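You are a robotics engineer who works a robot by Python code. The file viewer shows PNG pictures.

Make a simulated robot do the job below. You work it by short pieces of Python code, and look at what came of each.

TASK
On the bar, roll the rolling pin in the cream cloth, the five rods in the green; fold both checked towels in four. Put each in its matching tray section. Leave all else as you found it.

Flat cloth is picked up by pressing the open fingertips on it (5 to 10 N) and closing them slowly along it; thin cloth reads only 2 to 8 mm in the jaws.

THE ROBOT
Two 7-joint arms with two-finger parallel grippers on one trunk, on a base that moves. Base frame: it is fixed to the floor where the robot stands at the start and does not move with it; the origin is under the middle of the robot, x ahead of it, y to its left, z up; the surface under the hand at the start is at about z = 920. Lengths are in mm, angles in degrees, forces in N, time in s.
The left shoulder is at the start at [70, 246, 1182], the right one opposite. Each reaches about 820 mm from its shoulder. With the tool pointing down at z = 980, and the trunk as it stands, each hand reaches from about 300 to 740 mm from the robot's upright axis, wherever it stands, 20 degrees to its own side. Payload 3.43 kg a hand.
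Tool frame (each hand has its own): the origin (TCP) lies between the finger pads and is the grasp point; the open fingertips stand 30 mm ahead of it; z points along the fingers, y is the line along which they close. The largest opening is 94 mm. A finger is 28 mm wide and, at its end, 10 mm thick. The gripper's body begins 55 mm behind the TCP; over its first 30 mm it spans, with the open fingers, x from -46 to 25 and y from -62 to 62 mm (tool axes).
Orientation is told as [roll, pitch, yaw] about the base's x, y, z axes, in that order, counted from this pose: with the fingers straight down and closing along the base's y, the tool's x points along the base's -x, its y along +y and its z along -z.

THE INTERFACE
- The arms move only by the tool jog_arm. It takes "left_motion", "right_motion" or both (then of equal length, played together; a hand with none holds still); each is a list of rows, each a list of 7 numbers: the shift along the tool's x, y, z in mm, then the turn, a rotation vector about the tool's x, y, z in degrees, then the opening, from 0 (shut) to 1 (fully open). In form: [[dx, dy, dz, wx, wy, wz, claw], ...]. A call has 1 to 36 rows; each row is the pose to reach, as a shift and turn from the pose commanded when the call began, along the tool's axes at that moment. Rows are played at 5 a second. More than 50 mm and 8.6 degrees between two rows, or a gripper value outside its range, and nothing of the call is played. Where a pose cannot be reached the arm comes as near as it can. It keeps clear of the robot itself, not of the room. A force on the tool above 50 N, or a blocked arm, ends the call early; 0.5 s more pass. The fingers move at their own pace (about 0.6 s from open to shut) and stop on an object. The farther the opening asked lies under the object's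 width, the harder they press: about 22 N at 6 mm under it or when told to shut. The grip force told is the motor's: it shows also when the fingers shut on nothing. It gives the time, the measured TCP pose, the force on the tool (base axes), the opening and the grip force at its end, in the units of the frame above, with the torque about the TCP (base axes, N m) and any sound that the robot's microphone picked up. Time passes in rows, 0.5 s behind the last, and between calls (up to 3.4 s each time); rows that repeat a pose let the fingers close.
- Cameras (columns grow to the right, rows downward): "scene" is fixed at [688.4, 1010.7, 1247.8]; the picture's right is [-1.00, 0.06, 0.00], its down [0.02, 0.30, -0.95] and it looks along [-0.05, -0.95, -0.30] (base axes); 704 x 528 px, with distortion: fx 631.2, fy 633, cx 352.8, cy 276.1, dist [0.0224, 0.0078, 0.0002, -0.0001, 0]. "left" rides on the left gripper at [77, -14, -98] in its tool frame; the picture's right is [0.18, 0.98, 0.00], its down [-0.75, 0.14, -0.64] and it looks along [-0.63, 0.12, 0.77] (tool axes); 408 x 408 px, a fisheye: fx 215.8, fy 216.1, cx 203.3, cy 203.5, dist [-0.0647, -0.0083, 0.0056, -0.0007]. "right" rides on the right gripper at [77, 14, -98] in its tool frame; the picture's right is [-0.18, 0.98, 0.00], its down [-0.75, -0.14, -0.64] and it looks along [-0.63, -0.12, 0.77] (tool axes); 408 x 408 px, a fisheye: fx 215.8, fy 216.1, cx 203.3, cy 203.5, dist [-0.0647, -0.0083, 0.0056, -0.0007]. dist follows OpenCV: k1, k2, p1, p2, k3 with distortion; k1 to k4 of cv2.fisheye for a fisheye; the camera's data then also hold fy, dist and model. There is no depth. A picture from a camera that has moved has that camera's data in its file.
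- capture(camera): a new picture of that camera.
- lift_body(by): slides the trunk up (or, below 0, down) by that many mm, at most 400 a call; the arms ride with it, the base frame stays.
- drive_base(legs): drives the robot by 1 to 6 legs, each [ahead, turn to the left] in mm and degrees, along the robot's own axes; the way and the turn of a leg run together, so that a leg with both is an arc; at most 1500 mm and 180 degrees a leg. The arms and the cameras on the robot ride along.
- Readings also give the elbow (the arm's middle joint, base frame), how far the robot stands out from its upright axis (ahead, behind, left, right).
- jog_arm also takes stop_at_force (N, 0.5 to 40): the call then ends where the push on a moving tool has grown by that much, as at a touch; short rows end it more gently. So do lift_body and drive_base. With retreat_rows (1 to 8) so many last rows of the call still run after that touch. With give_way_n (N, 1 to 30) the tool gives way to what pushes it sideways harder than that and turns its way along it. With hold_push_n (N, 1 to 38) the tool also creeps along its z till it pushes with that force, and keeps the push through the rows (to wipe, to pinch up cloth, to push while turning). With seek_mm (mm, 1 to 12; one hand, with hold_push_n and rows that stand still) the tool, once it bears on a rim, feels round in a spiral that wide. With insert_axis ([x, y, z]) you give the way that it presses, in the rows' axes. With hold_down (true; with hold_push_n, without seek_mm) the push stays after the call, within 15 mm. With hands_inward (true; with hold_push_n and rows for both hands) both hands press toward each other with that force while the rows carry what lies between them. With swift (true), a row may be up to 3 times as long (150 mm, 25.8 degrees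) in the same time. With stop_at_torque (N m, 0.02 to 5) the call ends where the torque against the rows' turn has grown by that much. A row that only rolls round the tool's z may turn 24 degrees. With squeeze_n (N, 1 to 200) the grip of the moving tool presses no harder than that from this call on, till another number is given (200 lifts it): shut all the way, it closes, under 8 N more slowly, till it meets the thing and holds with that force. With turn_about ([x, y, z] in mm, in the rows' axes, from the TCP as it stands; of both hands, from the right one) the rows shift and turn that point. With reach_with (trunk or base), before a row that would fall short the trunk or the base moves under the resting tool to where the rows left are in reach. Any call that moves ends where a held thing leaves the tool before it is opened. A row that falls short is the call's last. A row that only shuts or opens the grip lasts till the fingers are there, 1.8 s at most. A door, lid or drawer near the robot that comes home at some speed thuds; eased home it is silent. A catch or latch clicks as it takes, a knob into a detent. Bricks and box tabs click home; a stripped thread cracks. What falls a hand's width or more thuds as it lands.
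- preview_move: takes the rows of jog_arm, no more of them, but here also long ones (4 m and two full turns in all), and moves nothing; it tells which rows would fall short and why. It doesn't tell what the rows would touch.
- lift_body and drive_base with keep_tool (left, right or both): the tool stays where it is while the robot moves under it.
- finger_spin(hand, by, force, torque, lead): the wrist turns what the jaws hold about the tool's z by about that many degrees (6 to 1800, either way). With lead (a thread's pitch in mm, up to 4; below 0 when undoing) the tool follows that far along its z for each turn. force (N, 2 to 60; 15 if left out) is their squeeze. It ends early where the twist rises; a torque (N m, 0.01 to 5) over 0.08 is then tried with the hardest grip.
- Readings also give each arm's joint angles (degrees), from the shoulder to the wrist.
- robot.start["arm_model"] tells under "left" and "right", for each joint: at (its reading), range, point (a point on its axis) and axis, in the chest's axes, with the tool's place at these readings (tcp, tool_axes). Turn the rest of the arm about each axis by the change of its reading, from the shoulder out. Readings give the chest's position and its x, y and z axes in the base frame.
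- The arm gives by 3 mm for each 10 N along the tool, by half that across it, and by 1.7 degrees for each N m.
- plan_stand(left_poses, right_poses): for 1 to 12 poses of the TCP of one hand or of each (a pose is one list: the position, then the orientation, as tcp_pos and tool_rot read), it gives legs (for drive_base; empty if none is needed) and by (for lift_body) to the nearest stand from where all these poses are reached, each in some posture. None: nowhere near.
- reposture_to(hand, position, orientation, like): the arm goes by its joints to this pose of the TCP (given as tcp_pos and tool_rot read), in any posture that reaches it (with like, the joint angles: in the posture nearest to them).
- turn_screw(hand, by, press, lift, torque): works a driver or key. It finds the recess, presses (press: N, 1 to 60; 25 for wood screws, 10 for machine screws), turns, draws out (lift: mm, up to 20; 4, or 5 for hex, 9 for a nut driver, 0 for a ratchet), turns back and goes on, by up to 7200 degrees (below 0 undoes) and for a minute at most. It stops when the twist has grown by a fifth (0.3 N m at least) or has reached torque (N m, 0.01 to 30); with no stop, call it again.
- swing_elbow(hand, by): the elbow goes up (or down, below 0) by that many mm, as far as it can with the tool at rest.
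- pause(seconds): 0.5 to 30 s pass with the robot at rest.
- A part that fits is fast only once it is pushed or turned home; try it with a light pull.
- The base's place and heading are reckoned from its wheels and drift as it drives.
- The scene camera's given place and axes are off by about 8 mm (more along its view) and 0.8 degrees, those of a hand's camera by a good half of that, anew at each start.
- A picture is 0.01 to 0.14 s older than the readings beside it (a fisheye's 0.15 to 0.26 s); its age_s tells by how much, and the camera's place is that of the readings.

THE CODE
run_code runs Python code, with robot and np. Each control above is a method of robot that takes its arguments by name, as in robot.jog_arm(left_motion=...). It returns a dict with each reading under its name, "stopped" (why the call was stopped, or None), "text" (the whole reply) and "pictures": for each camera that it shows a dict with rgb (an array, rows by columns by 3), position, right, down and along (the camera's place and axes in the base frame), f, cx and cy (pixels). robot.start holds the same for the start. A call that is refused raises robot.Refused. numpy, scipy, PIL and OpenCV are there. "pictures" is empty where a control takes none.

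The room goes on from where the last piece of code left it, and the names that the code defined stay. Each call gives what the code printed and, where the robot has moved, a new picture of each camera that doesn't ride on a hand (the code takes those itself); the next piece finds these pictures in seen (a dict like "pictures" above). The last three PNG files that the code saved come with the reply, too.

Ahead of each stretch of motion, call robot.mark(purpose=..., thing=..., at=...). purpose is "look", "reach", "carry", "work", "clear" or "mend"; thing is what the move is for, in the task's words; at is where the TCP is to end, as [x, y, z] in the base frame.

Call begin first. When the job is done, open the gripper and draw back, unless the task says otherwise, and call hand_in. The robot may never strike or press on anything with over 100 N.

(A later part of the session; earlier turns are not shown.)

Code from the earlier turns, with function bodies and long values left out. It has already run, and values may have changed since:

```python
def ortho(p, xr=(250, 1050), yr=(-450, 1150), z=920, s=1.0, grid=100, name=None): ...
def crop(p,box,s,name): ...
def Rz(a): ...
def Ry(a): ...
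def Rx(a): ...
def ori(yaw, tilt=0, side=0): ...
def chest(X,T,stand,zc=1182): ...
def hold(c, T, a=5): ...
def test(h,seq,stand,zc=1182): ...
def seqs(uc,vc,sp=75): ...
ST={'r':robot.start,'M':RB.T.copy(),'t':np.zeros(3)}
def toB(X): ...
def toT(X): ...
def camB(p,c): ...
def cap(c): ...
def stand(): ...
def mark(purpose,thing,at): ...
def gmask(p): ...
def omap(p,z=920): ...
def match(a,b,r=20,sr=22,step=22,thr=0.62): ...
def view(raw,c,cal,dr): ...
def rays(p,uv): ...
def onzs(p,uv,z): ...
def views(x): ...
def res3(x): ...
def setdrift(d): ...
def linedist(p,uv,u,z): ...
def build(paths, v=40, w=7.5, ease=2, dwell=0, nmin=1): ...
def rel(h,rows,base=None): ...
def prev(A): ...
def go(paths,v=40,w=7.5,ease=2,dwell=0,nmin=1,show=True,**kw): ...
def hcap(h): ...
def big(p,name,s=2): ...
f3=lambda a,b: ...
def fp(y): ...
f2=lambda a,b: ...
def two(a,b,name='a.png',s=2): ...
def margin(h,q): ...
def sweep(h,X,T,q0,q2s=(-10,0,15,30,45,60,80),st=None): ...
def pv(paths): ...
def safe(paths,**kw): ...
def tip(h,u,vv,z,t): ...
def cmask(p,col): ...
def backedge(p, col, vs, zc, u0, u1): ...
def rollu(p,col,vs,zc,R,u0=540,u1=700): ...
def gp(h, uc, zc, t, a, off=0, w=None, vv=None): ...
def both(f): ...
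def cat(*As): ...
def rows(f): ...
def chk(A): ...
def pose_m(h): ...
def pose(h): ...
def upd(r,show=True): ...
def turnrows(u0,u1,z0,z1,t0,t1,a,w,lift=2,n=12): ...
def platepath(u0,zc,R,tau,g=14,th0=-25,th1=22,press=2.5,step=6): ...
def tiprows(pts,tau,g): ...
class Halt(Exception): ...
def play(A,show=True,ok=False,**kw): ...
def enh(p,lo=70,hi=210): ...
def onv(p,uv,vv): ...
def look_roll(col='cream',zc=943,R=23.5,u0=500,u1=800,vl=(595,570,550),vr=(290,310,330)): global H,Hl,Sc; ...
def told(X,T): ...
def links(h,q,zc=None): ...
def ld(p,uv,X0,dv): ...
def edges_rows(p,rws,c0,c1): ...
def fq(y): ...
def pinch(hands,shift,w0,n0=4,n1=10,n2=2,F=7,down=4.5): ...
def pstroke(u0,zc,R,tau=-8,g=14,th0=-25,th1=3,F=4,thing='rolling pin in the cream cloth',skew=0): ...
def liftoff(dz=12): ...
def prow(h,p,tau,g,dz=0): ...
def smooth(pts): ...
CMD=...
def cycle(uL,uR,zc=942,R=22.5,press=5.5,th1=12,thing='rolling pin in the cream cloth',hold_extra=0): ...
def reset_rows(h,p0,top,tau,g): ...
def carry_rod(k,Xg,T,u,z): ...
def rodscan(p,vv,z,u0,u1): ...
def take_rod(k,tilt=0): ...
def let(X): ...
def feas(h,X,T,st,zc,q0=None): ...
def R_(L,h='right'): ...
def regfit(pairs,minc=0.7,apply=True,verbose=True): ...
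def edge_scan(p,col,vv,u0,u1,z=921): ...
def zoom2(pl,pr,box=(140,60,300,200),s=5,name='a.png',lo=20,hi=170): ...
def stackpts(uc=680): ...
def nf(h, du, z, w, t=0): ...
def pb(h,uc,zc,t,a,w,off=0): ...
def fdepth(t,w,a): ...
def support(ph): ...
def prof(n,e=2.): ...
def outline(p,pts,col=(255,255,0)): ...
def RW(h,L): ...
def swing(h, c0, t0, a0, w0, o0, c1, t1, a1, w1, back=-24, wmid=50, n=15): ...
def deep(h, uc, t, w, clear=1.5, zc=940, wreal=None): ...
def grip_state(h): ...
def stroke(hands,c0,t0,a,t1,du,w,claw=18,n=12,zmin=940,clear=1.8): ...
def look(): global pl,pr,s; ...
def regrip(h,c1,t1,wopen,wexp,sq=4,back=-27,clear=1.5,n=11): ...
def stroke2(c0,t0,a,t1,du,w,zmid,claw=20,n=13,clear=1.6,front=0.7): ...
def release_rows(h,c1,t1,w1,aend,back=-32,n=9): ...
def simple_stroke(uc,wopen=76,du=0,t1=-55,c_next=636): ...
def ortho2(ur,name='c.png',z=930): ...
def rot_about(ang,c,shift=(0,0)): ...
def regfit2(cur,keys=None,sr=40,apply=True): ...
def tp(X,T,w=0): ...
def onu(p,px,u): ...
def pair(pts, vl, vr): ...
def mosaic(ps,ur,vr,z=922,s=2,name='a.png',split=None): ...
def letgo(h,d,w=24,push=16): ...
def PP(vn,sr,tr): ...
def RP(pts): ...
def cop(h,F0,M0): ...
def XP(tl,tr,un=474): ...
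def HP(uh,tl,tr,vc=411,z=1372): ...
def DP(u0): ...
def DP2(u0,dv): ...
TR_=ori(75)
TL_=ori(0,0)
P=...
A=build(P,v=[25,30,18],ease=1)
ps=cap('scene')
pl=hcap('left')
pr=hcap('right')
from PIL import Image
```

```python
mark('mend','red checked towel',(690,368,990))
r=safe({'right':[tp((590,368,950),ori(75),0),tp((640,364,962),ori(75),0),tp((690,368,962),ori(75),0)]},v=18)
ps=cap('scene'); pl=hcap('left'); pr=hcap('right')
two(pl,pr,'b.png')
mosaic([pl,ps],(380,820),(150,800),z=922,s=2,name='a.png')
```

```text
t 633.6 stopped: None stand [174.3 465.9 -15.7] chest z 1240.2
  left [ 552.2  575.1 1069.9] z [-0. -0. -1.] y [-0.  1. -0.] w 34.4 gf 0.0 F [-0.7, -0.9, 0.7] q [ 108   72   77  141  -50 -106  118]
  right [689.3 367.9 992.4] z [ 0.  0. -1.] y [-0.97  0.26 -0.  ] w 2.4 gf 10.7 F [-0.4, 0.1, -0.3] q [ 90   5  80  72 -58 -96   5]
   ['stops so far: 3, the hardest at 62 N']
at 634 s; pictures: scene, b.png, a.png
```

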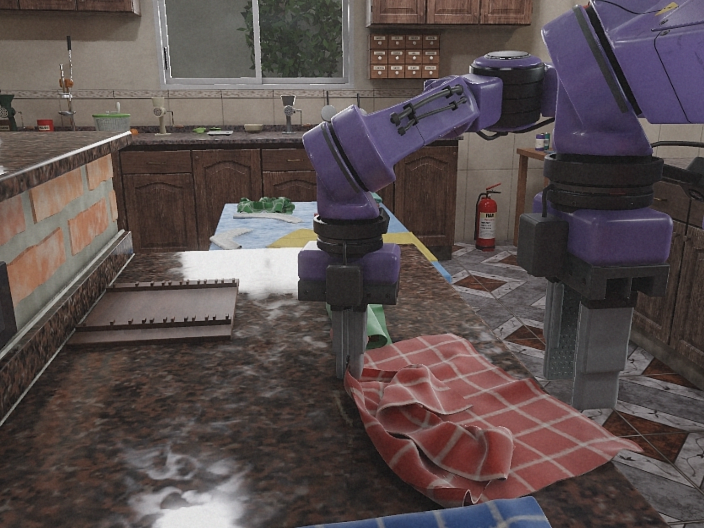

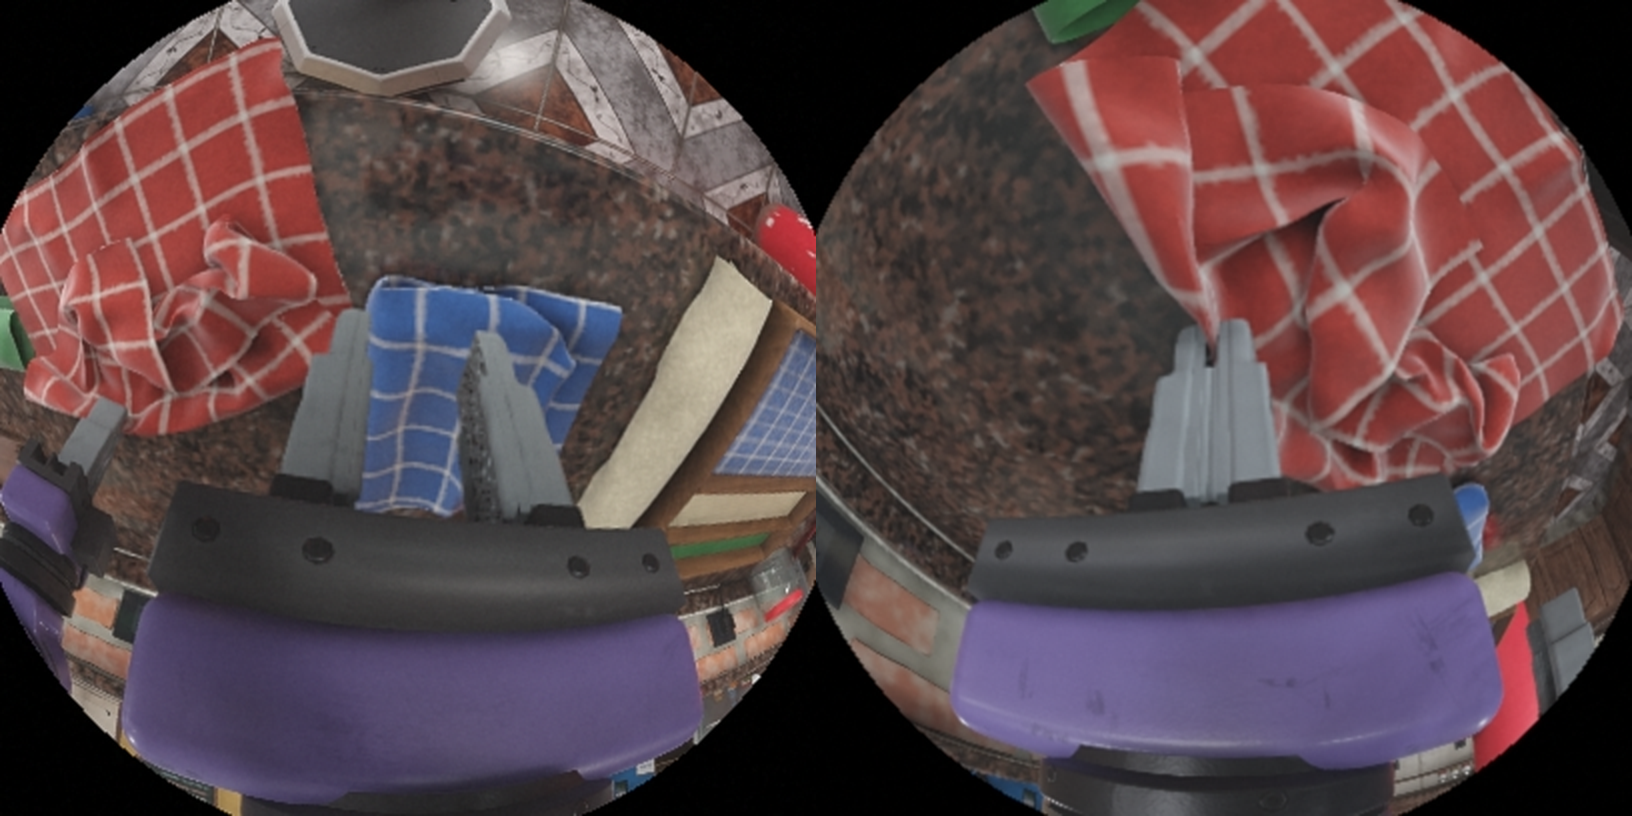

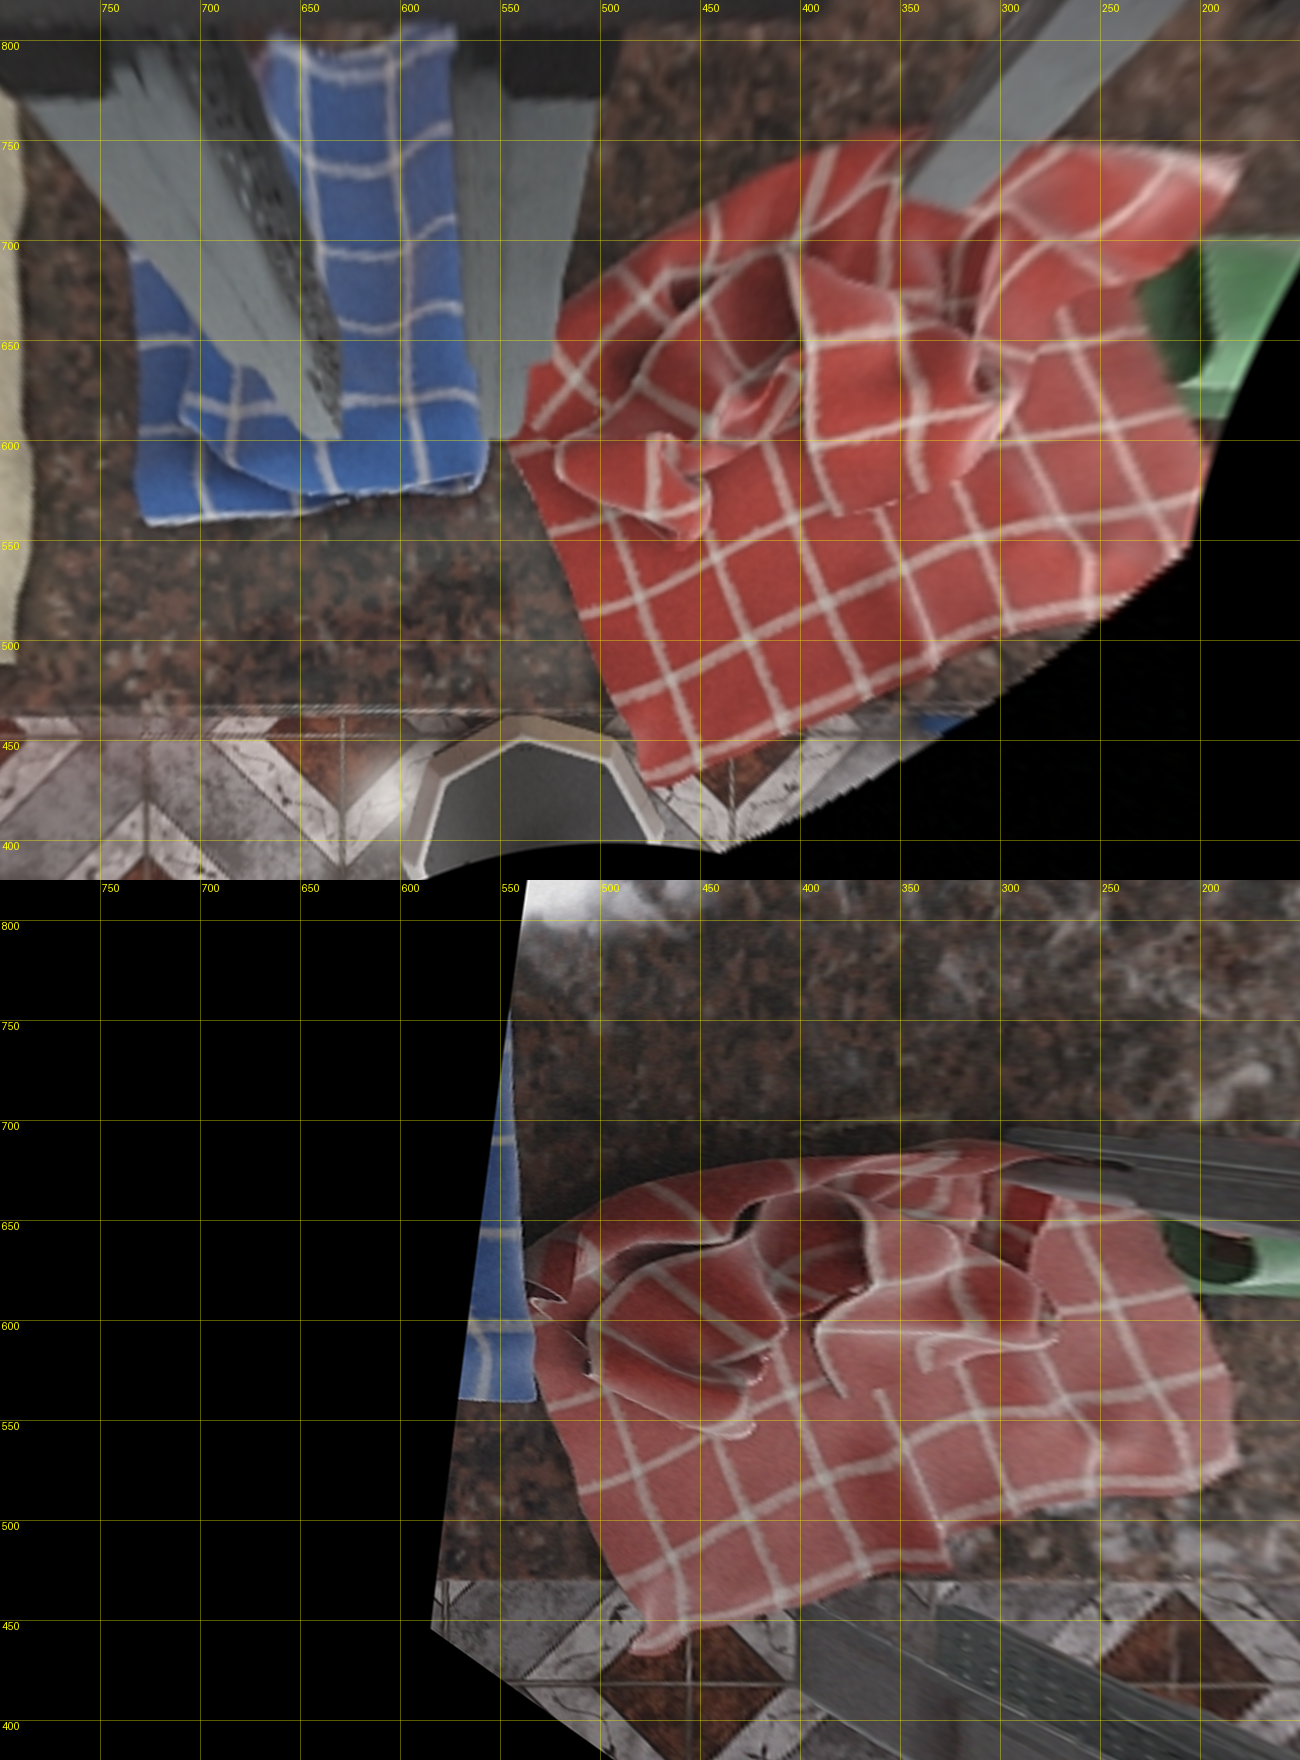

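```python
mark('mend','red checked towel',(557,485,950))
print(pv({'left':[tp((495,470,980),ori(8),34),tp((492,452,921),ori(8),34),tp((557,485,921),ori(-2),34)]}))
r=safe({'left':[tp((505,480,975),ori(6),34),tp((492,452,926),ori(8),34)]},v=30)
r=play(build({'left':[tp((492,452,920.0),ori(8),34)]},v=3,ease=0,dwell=1))
print(ST['r']['left_ft_force'])
```

```text
every row is in reach
t 636.0 stopped: None stand [174.3 465.9 -15.7] chest z 1239.6
  left [491.8 452.2 955.7] z [ 0. -0. -1.] y [-0.14  0.99 -0.  ] w 34.4 gf 0.1 F [-0.7, -0.4, 1.3] q [ 92  37  70 133 -76 -90 147]
  right [689.4 367.5 992. ] z [ 0.  0. -1.] y [-0.97  0.26 -0.  ] w 2.4 gf 10.3 F [-0.2, 0.2, 0.2] q [ 90   5  81  72 -58 -97   5]
   ['stops so far: 3, the hardest at 62 N']
t 636.8 stopped: None stand [174.3 465.9 -15.7] chest z 1239.7
  left [491.6 452.1 951.6] z [ 0.  0. -1.] y [-0.14  0.99  0.  ] w 34.4 gf 0.1 F [-0.8, -0.1, 4.4] q [ 91  37  70 132 -77 -89 147]
  right [689.1 367.7 992.3] z [ 0.  0. -1.] y [-0.97  0.26 -0.  ] w 2.4 gf 9.8 F [-0.1, 0.3, -0.1] q [ 90   5  81  72 -58 -97   5]
   ['stops so far: 3, the hardest at 62 N']
[-0.8, -0.1, 4.4]
at 637 s; pictures: scene
```

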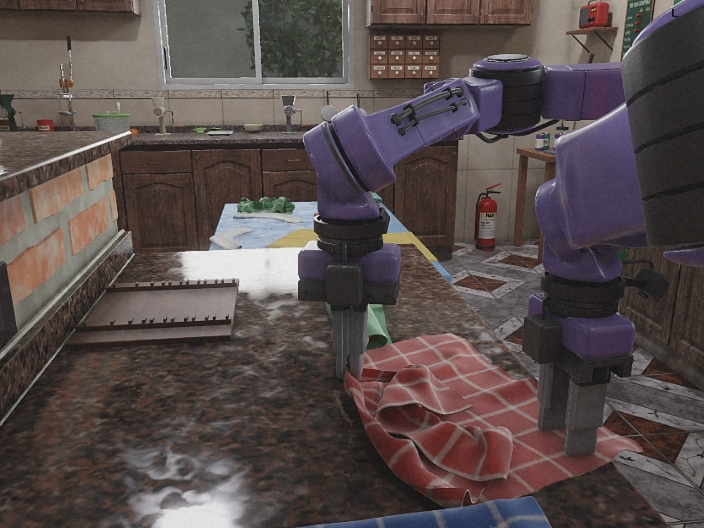

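```python
r=safe({'left':[tp((557,485,919.8),ori(-4),34)],'right':[tp((735,360,958),ori(63),0)]},v=12)
ps=cap('scene'); pl=hcap('left'); pr=hcap('right')
two(pl,pr,'b.png')
mosaic([pl,ps],(380,820),(150,800),z=922,s=2,name='a.png')
```

```text
t 639.8 stopped: None stand [174.3 465.9 -15.7] chest z 1239.8
  left [556.7 484.6 951.5] z [ 0.  0. -1.] y [0.07 1.   0.  ] w 34.4 gf 0.1 F [-0.7, -2.1, 4.4] q [ 90  47  72 128 -75 -90 120]
  right [735.2 360.2 987.9] z [-0.  0. -1.] y [-0.89  0.46  0.  ] w 2.4 gf 10.1 F [-1.0, 0.3, -0.7] q [ 88  -3  80  53 -56 -98   7]
   ['stops so far: 3, the hardest at 62 N']
at 640 s; pictures: scene, b.png, a.png
```

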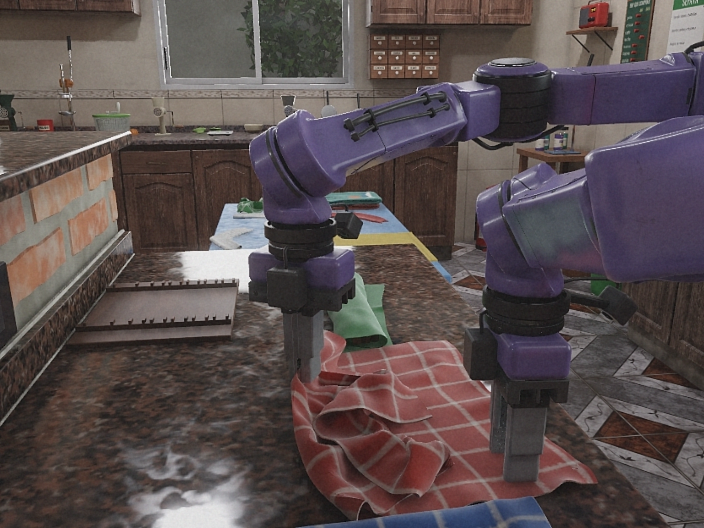

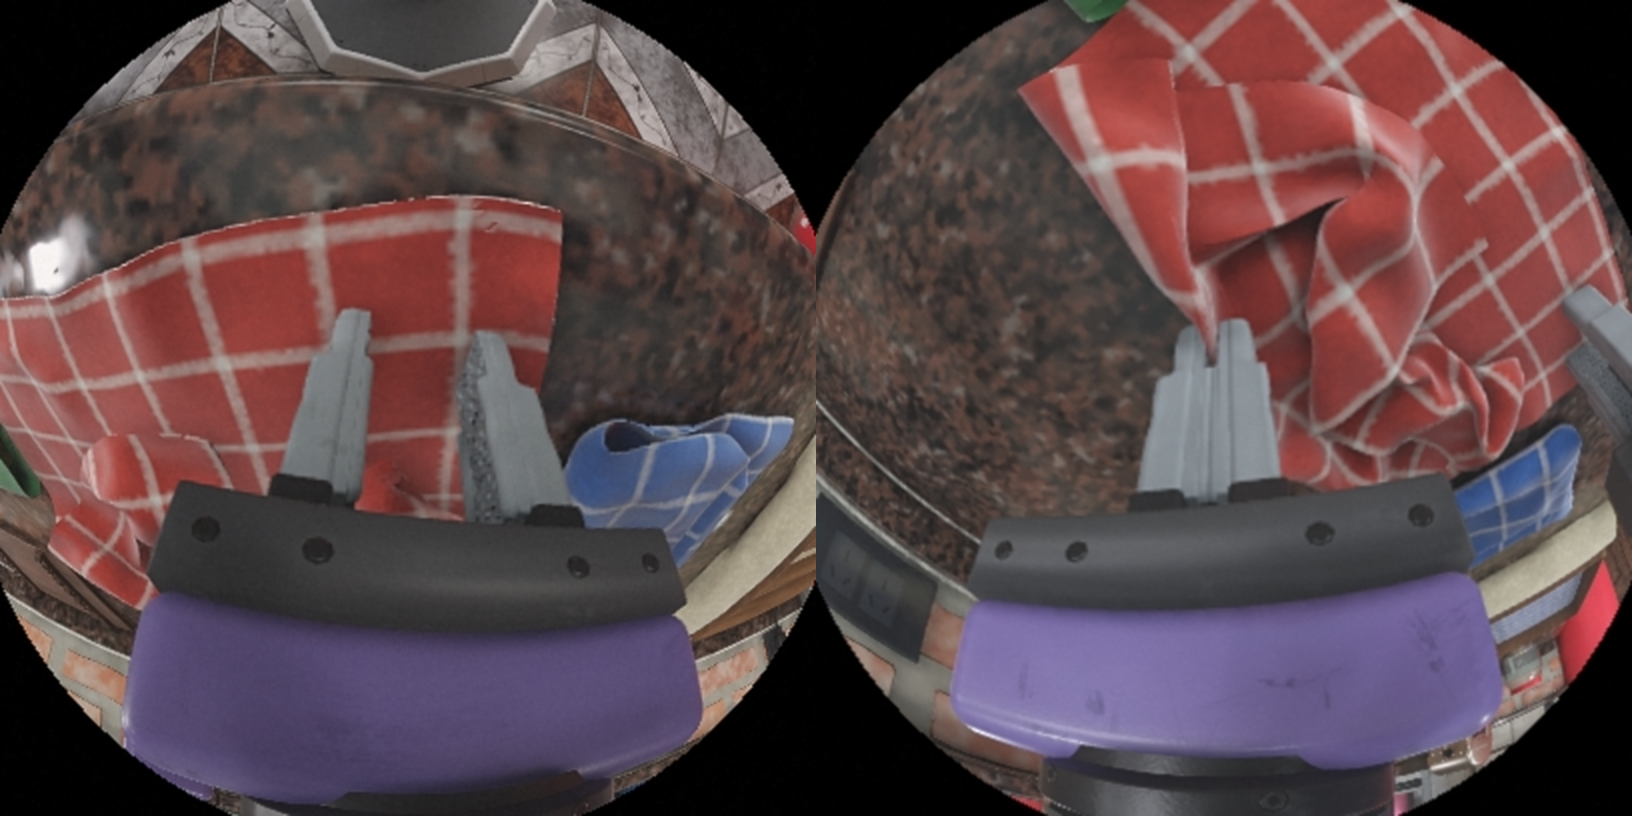

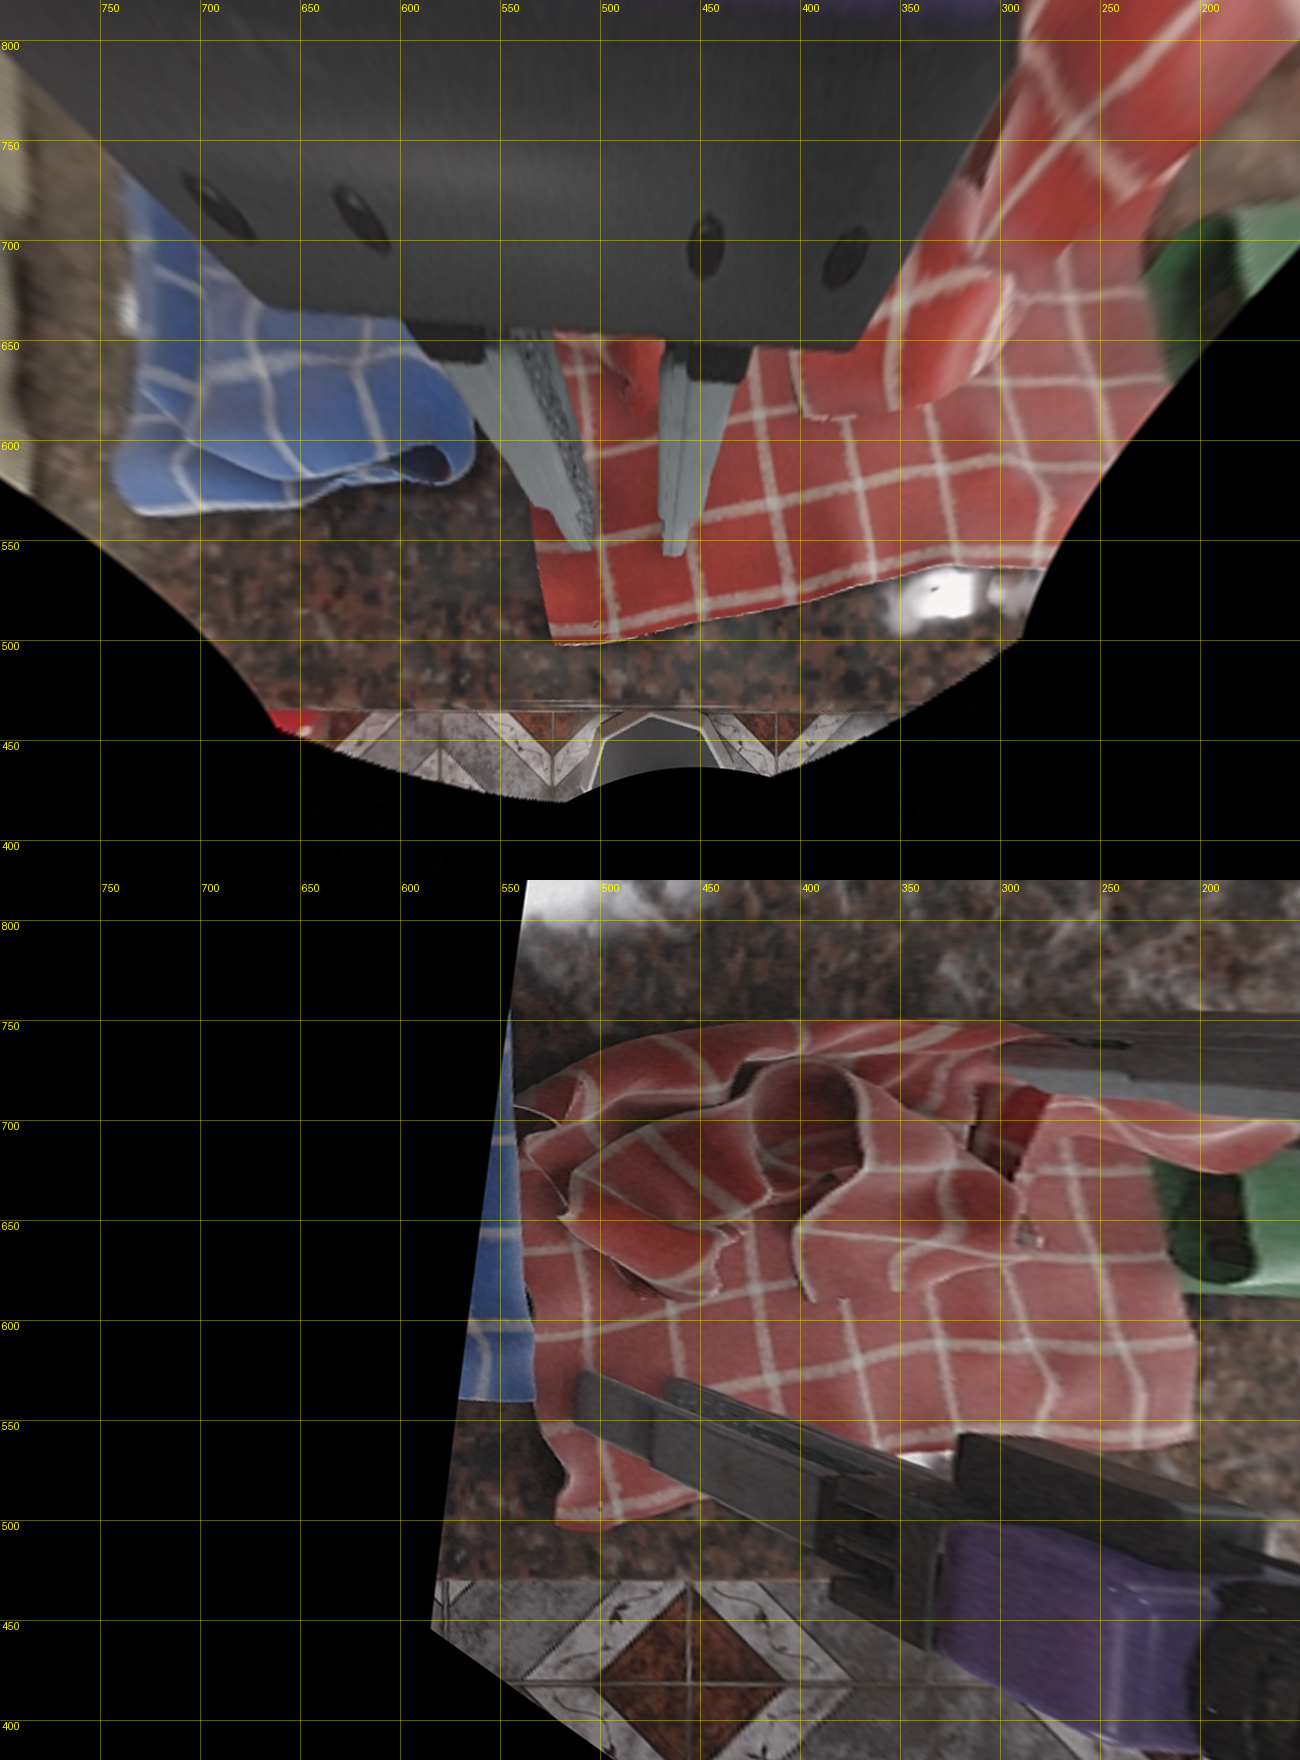

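```python
mark('reach','red checked towel, near corners',(555,228,975))
r=safe({'left':[tp((556,485,930),ori(-4),34),tp((545,488,942),ori(0),34),tp((525,494,945),ori(6),34),tp((517,496,942),ori(9),34)],
        'right':[tp((735,360,960),ori(63),34),tp((728,356,1005),ori(55),34),tp((600,255,1000),ori(12),34),tp((554,229,945),ori(0),34)]},v=35)
ps=cap('scene'); pl=hcap('left'); pr=hcap('right')
two(pl,pr,'b.png')
a=ortho(pl,(460,600),(430,570),z=922,s=5,grid=20); b=ortho(pr,(490,630),(160,300),z=922,s=5,grid=20)
W=Image.new('RGB',(1400,700)); W.paste(a,(0,0)); W.paste(b,(700,0)); W.save('a.png')
```

```text
t 642.8 stopped: None stand [174.3 465.9 -15.7] chest z 1239.4
  left [516.9 495.3 972.4] z [ 0.  0. -1.] y [-0.15  0.99  0.  ] w 34.4 gf 0.1 F [-0.4, -0.7, 0.9] q [ 95  49  69 137 -73 -91 140]
  right [554.5 228.3 974.7] z [-0.    0.01 -1.  ] y [-0.01  1.    0.01] w 33.6 gf 0.0 F [0.4, 0.5, 0.6] q [103  40  64 115 -64 -83  80]
   ['stops so far: 3, the hardest at 62 N']
at 643 s; pictures: scene, b.png, a.png
```

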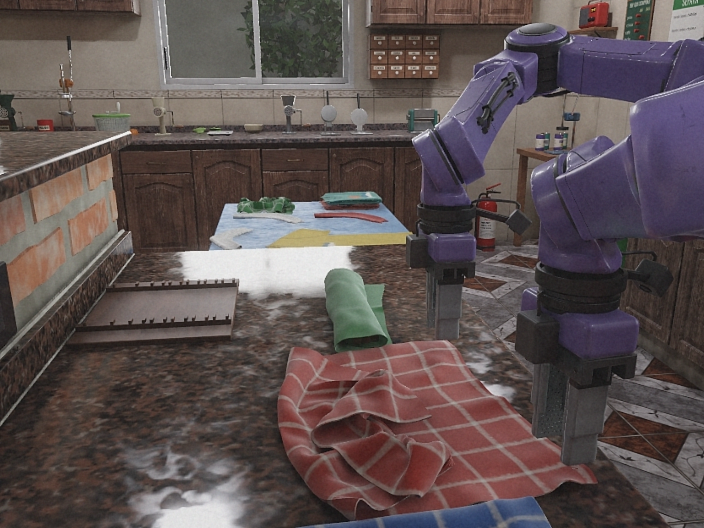

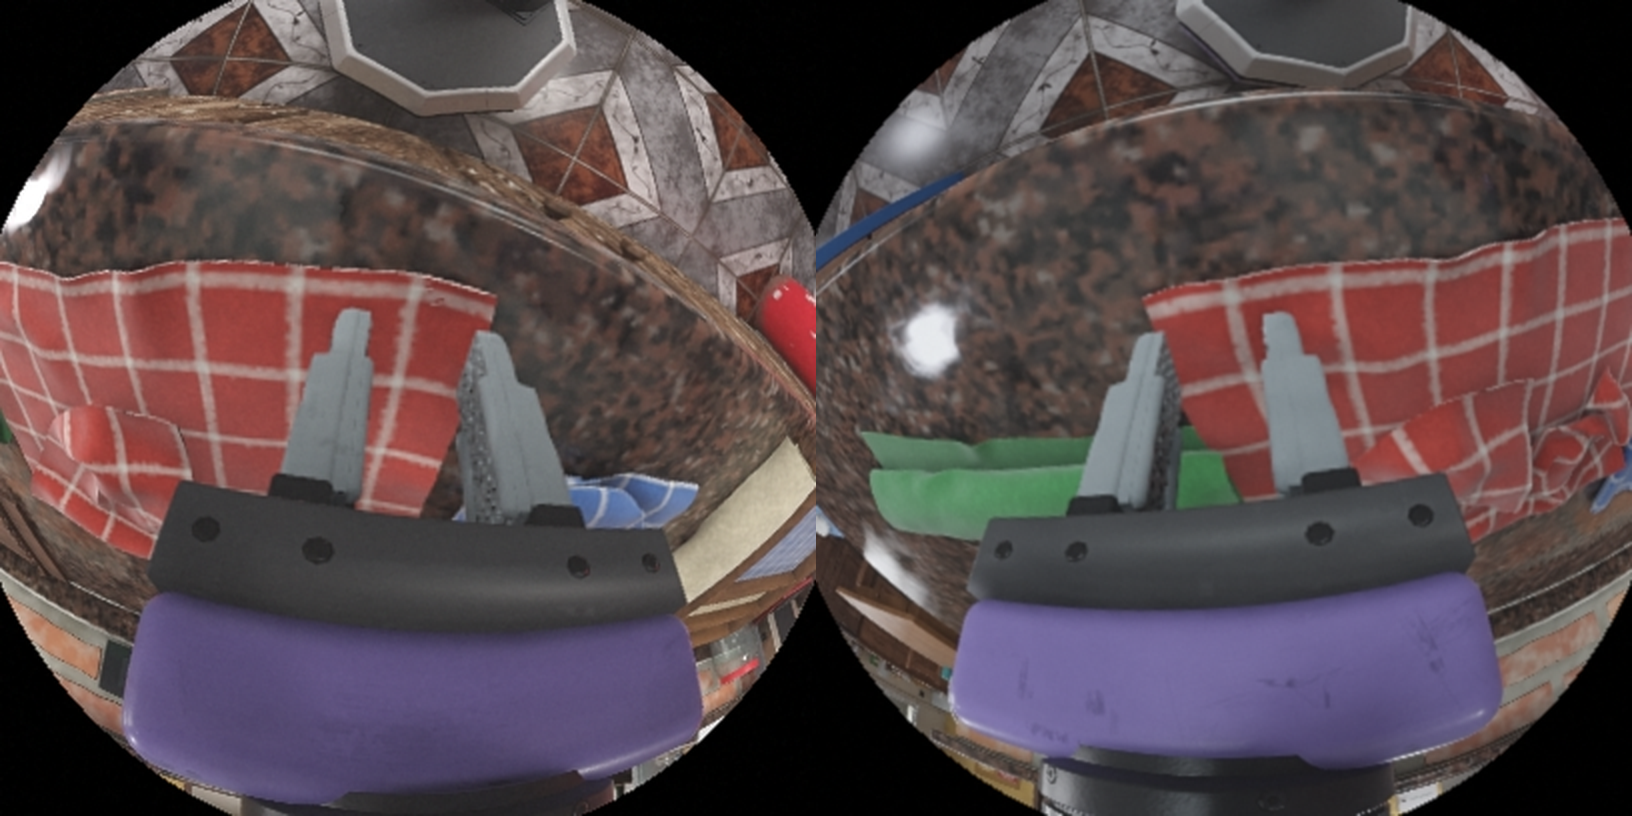

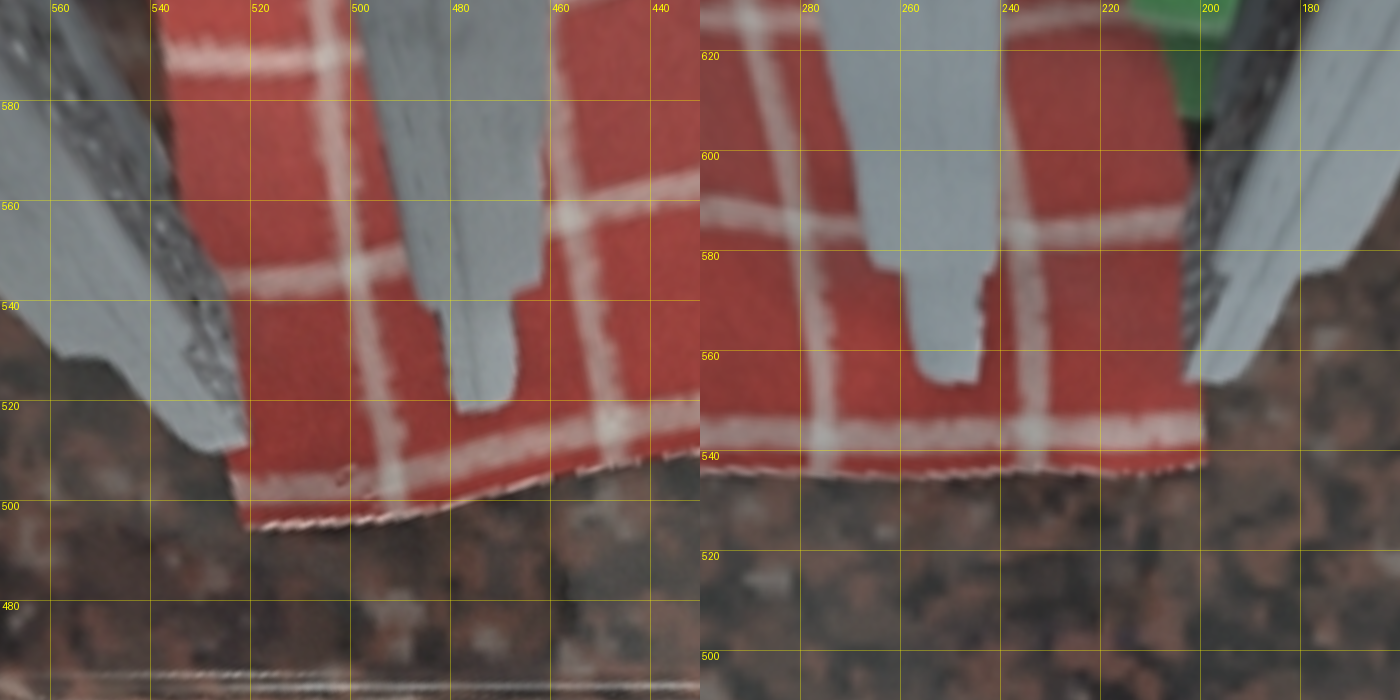

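```python
mark('work','red checked towel, near corners',(553,230,951))
r=safe({'left':[tp((514,494,925),ori(9),34)],'right':[tp((553,230,925),ori(0),34)]},v=8,ease=1,show=False)
F0={h:np.array(ST['r'][h+'_ft_force']) for h in('left','right')}; M0={h:np.array(ST['r'][h+'_ft_torque']) for h in('left','right')}
r=pinch(['left','right'],(0,0,0),34,n0=4,n1=8,n2=2,F=7,down=4.5)
for h in('left','right'): cop(h,F0[h],M0[h])
pl=hcap('left'); pr=hcap('right'); two(pl,pr,'b.png')
```

```text
['stops so far: 3, the hardest at 62 N']
t 648.9 stopped: None stand [174.3 465.9 -15.7] chest z 1237.6
  left [513.4 494.8 951.7] z [ 0.   -0.01 -1.  ] y [-0.16  0.99 -0.01] w 0.0 gf 17.7 F [0.3, -0.9, 6.6] q [ 92  49  68 136 -78 -89 140]
  right [552.9 230.2 951.6] z [ 0. -0. -1.] y [ 0.  1. -0.] w 0.0 gf 17.2 F [-0.2, 1.4, 7.4] q [101  39  62 114 -68 -80  80]
   ['stops so far: 3, the hardest at 62 N']
left F [0.4 0.2 5.5] cop v,u [-14.6  13.4] [513.37 494.76 951.7 ] 0.0 -0.5
right F [-0.4  1.5  7.2] cop v,u [-2.8 13.1] [552.94 230.19 951.6 ] 0.0 -0.1
at 649 s; pictures: scene, b.png
```

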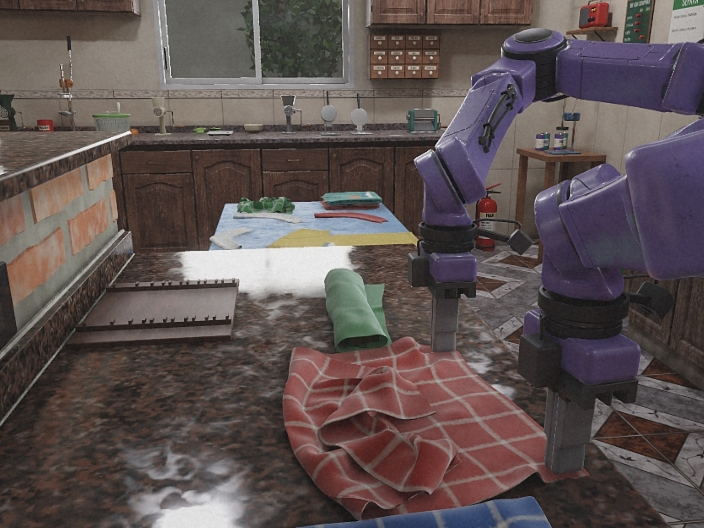

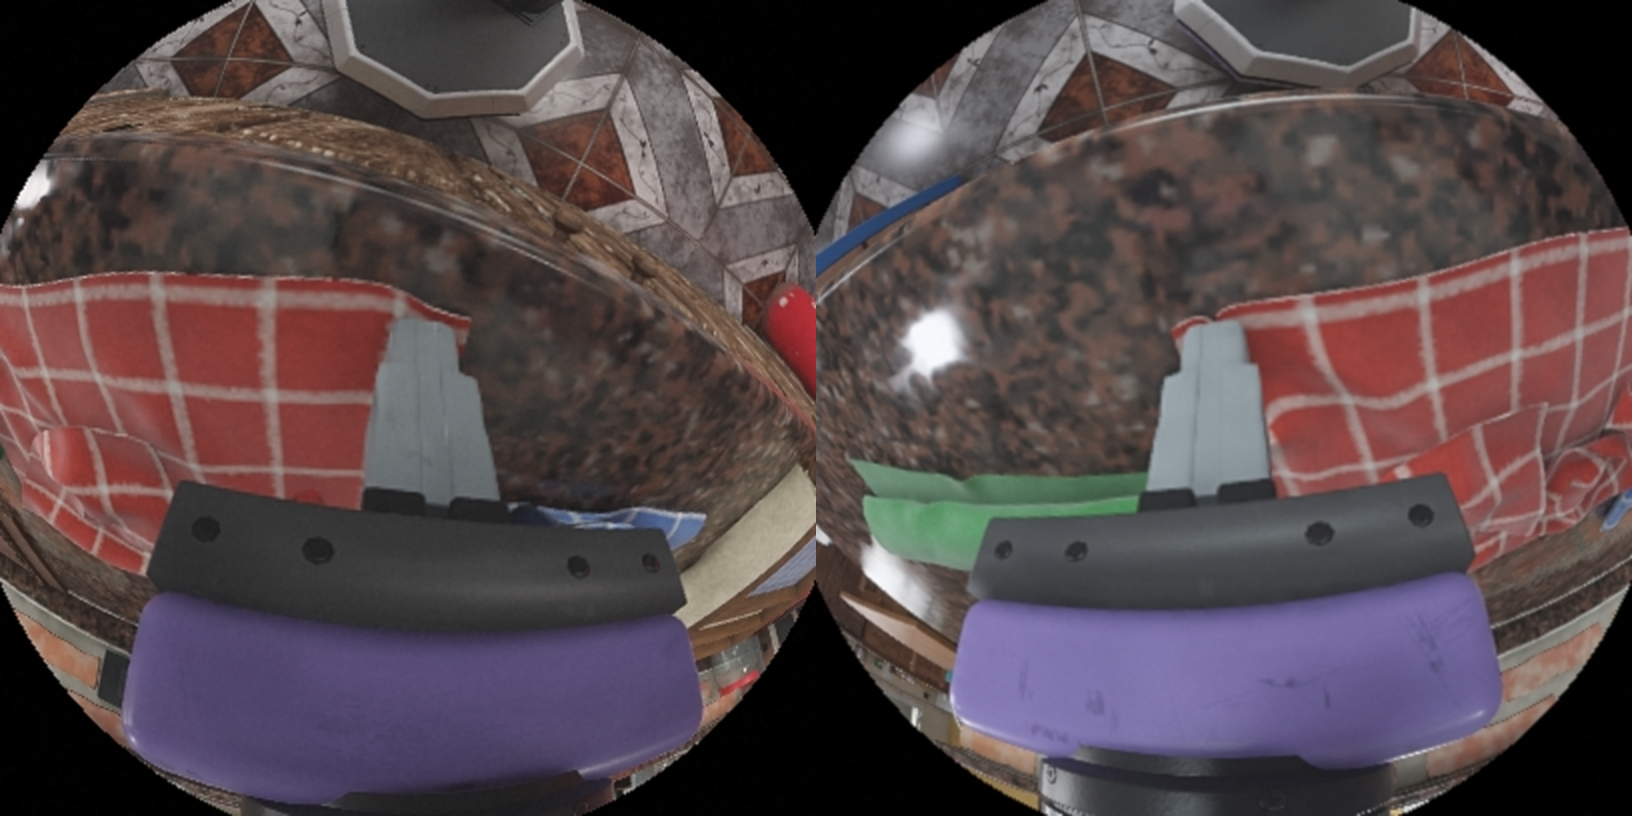

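```python
a=ortho(pl,(460,600),(400,540),z=922,s=5,grid=20); b=ortho(pr,(490,630),(180,320),z=922,s=5,grid=20)
W=Image.new('RGB',(1400,700)); W.paste(a,(0,0)); W.paste(b,(700,0)); W.save('a.png')
ps=cap('scene'); a=crop(ps,(500,400,620,500),6,'c.png'); b=crop(ps,(370,300,490,400),6,'c.png')
W=Image.new('RGB',(1440,600)); W.paste(a,(0,0)); W.paste(b,(720,0)); W.save('c.png')
a=crop(pl,(160,125,260,205),7,'d.png'); b=crop(pr,(150,125,250,205),7,'d.png')
W=Image.new('RGB',(1400,560)); W.paste(a,(0,0)); W.paste(b,(700,0)); W.save('d.png')
print(ST['r']['text'])
```

```text
time_s: 648.9
left_tcp_pos: [457.0, 525.8, 951.7]
left_tool_rot: [-0.5, -0.2, 12.2]
left_ft_force: [0.3, -0.9, 6.6]
left_mean force: [0.05, -0.93, 6.62]
left_ft_torque: [0.07, -0.07, 0.0]
left_grip_width: 0.0
left_finger_force: 17.7
left_joint angles: [92.2, 48.6, 68.1, 136.1, -78.1, -88.9, 140.2]
left_elbow: [494.0, 847.0, 1235.0]
right_tcp_pos: [511.5, 263.9, 951.6]
right_tool_rot: [-0.1, -0.1, 3.1]
right_ft_force: [-0.2, 1.4, 7.4]
right_mean force: [-0.15, 0.39, 7.46]
right_ft_torque: [0.03, -0.04, -0.03]
right_grip_width: 0.0
right_finger_force: 17.2
right_joint angles: [101.2, 38.7, 61.8, 114.0, -67.9, -79.5, 80.1]
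right_elbow: [335.0, 10.0, 1271.0]
left joints allow a turn about the tool's z of: [310.0, -30.0]
right joints allow a turn about the tool's z of: [160.0, -260.0]
trunk travel left (down, up): [-820.0, 20.0]
robot x, y, heading: [120.1, 477.8, -12.5]
stands out: [480.0, 270.0, 520.0, 480.0]
chest position: [120.1, 475.1, 1237.6]
chest axes: [[0.9758, -0.2187, 0.0008], [0.2187, 0.9758, -0.0002], [-0.0007, 0.0004, 1.0]]
stops so far: 3, the hardest at 62 N
at 649 s; pictures: a.png, c.png, d.png
```

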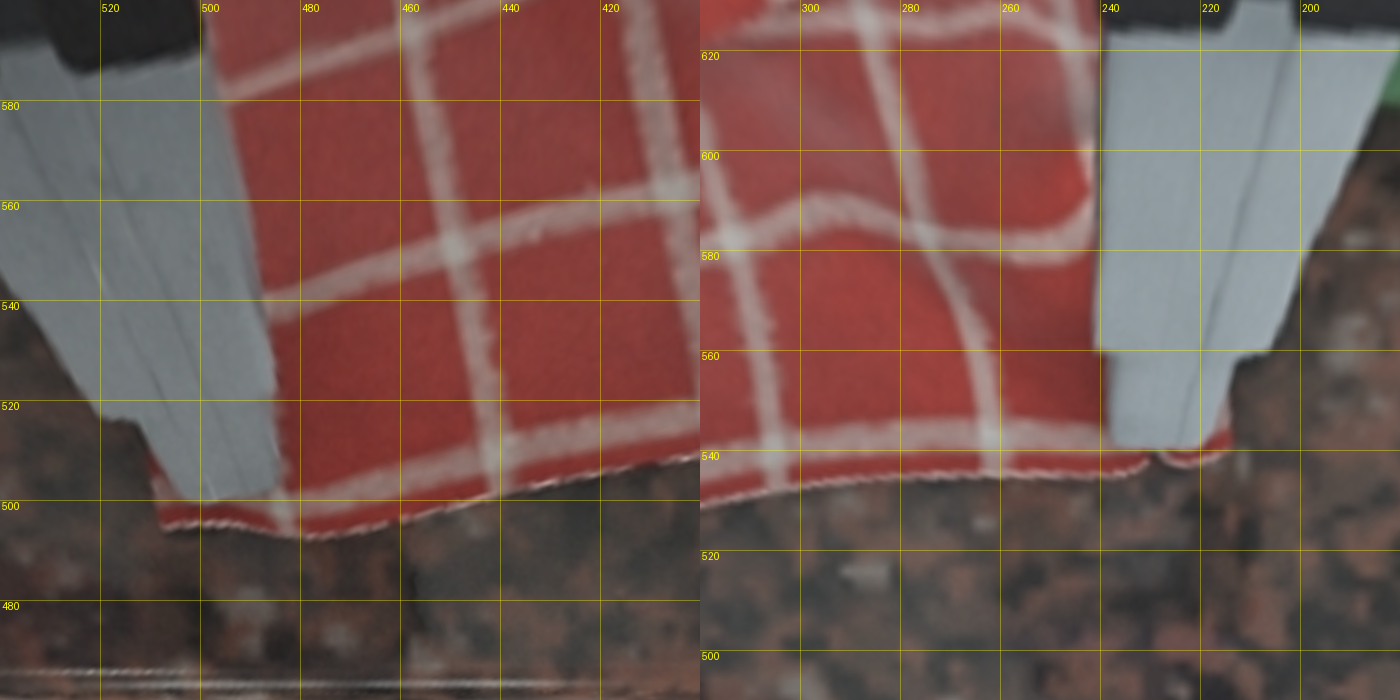

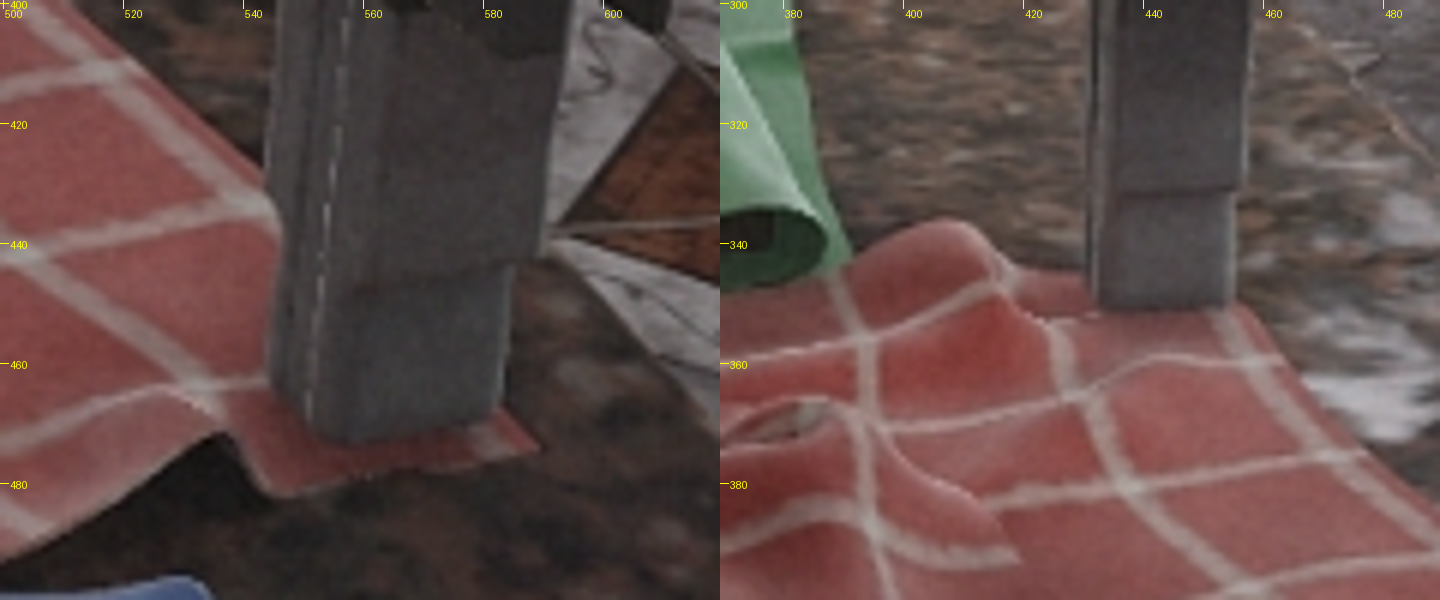

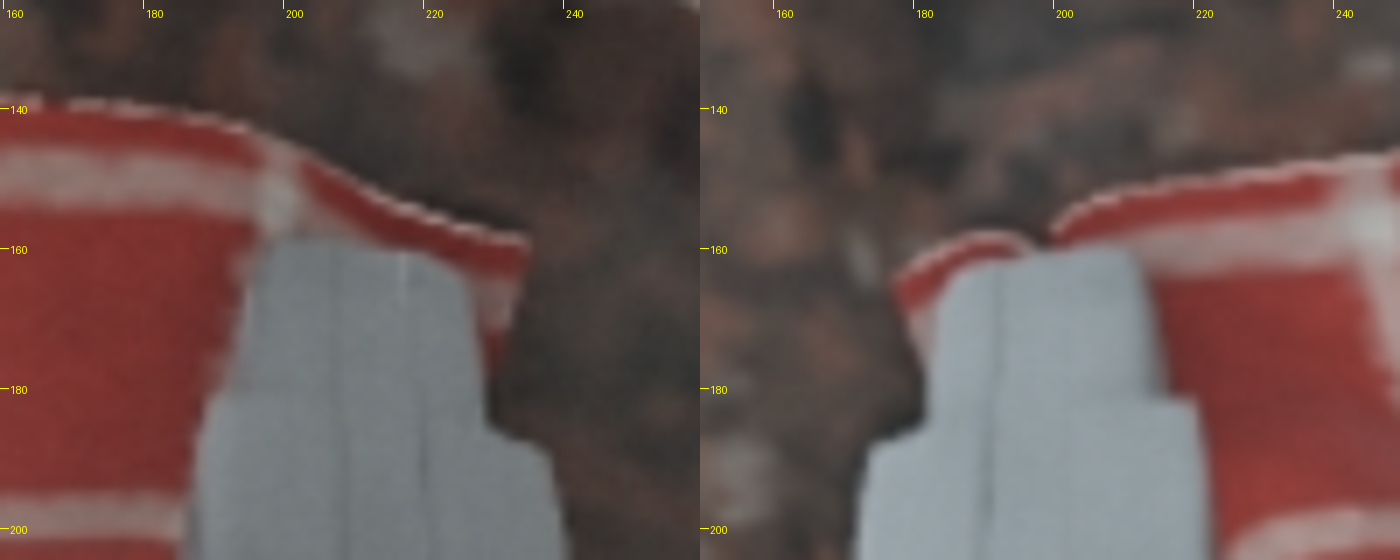

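```python
mark('mend','red checked towel, left corner',(513,481,951))
CMD['left']=None; CMD['right']=None
r=safe({'left':[tp((513.4,494.8,927),ori(9),0),tp((514,484,928),ori(9,0,0.3),38),tp((514,480,924.5),ori(9,0,0.3),38)],
        'right':[tp((553,230,926),ori(0),0),tp((553,231,938),ori(0),0),tp((553,232,945),ori(0),0)]},v=6,ease=1,dwell=1)
pl=hcap('left'); pr=hcap('right'); two(pl,pr,'b.png')
a=ortho(pl,(460,600),(400,540),z=922,s=5,grid=20); a.save('a.png')
```

```text
t 650.6 stopped: None stand [174.3 465.9 -15.7] chest z 1237.5
  left [514.9 479.3 952.3] z [-0.    0.02 -1.  ] y [-0.16  0.99  0.02] w 37.6 gf 0.4 F [0.1, -1.0, 2.0] q [ 93  44  68 133 -75 -89 142]
  right [552.7 231.6 972.5] z [-0. -0. -1.] y [ 0.  1. -0.] w 0.0 gf 17.1 F [-0.3, 0.0, -0.5] q [104  39  62 115 -64 -81  81]
   ['stops so far: 3, the hardest at 62 N']
at 651 s; pictures: scene, b.png, a.png
```

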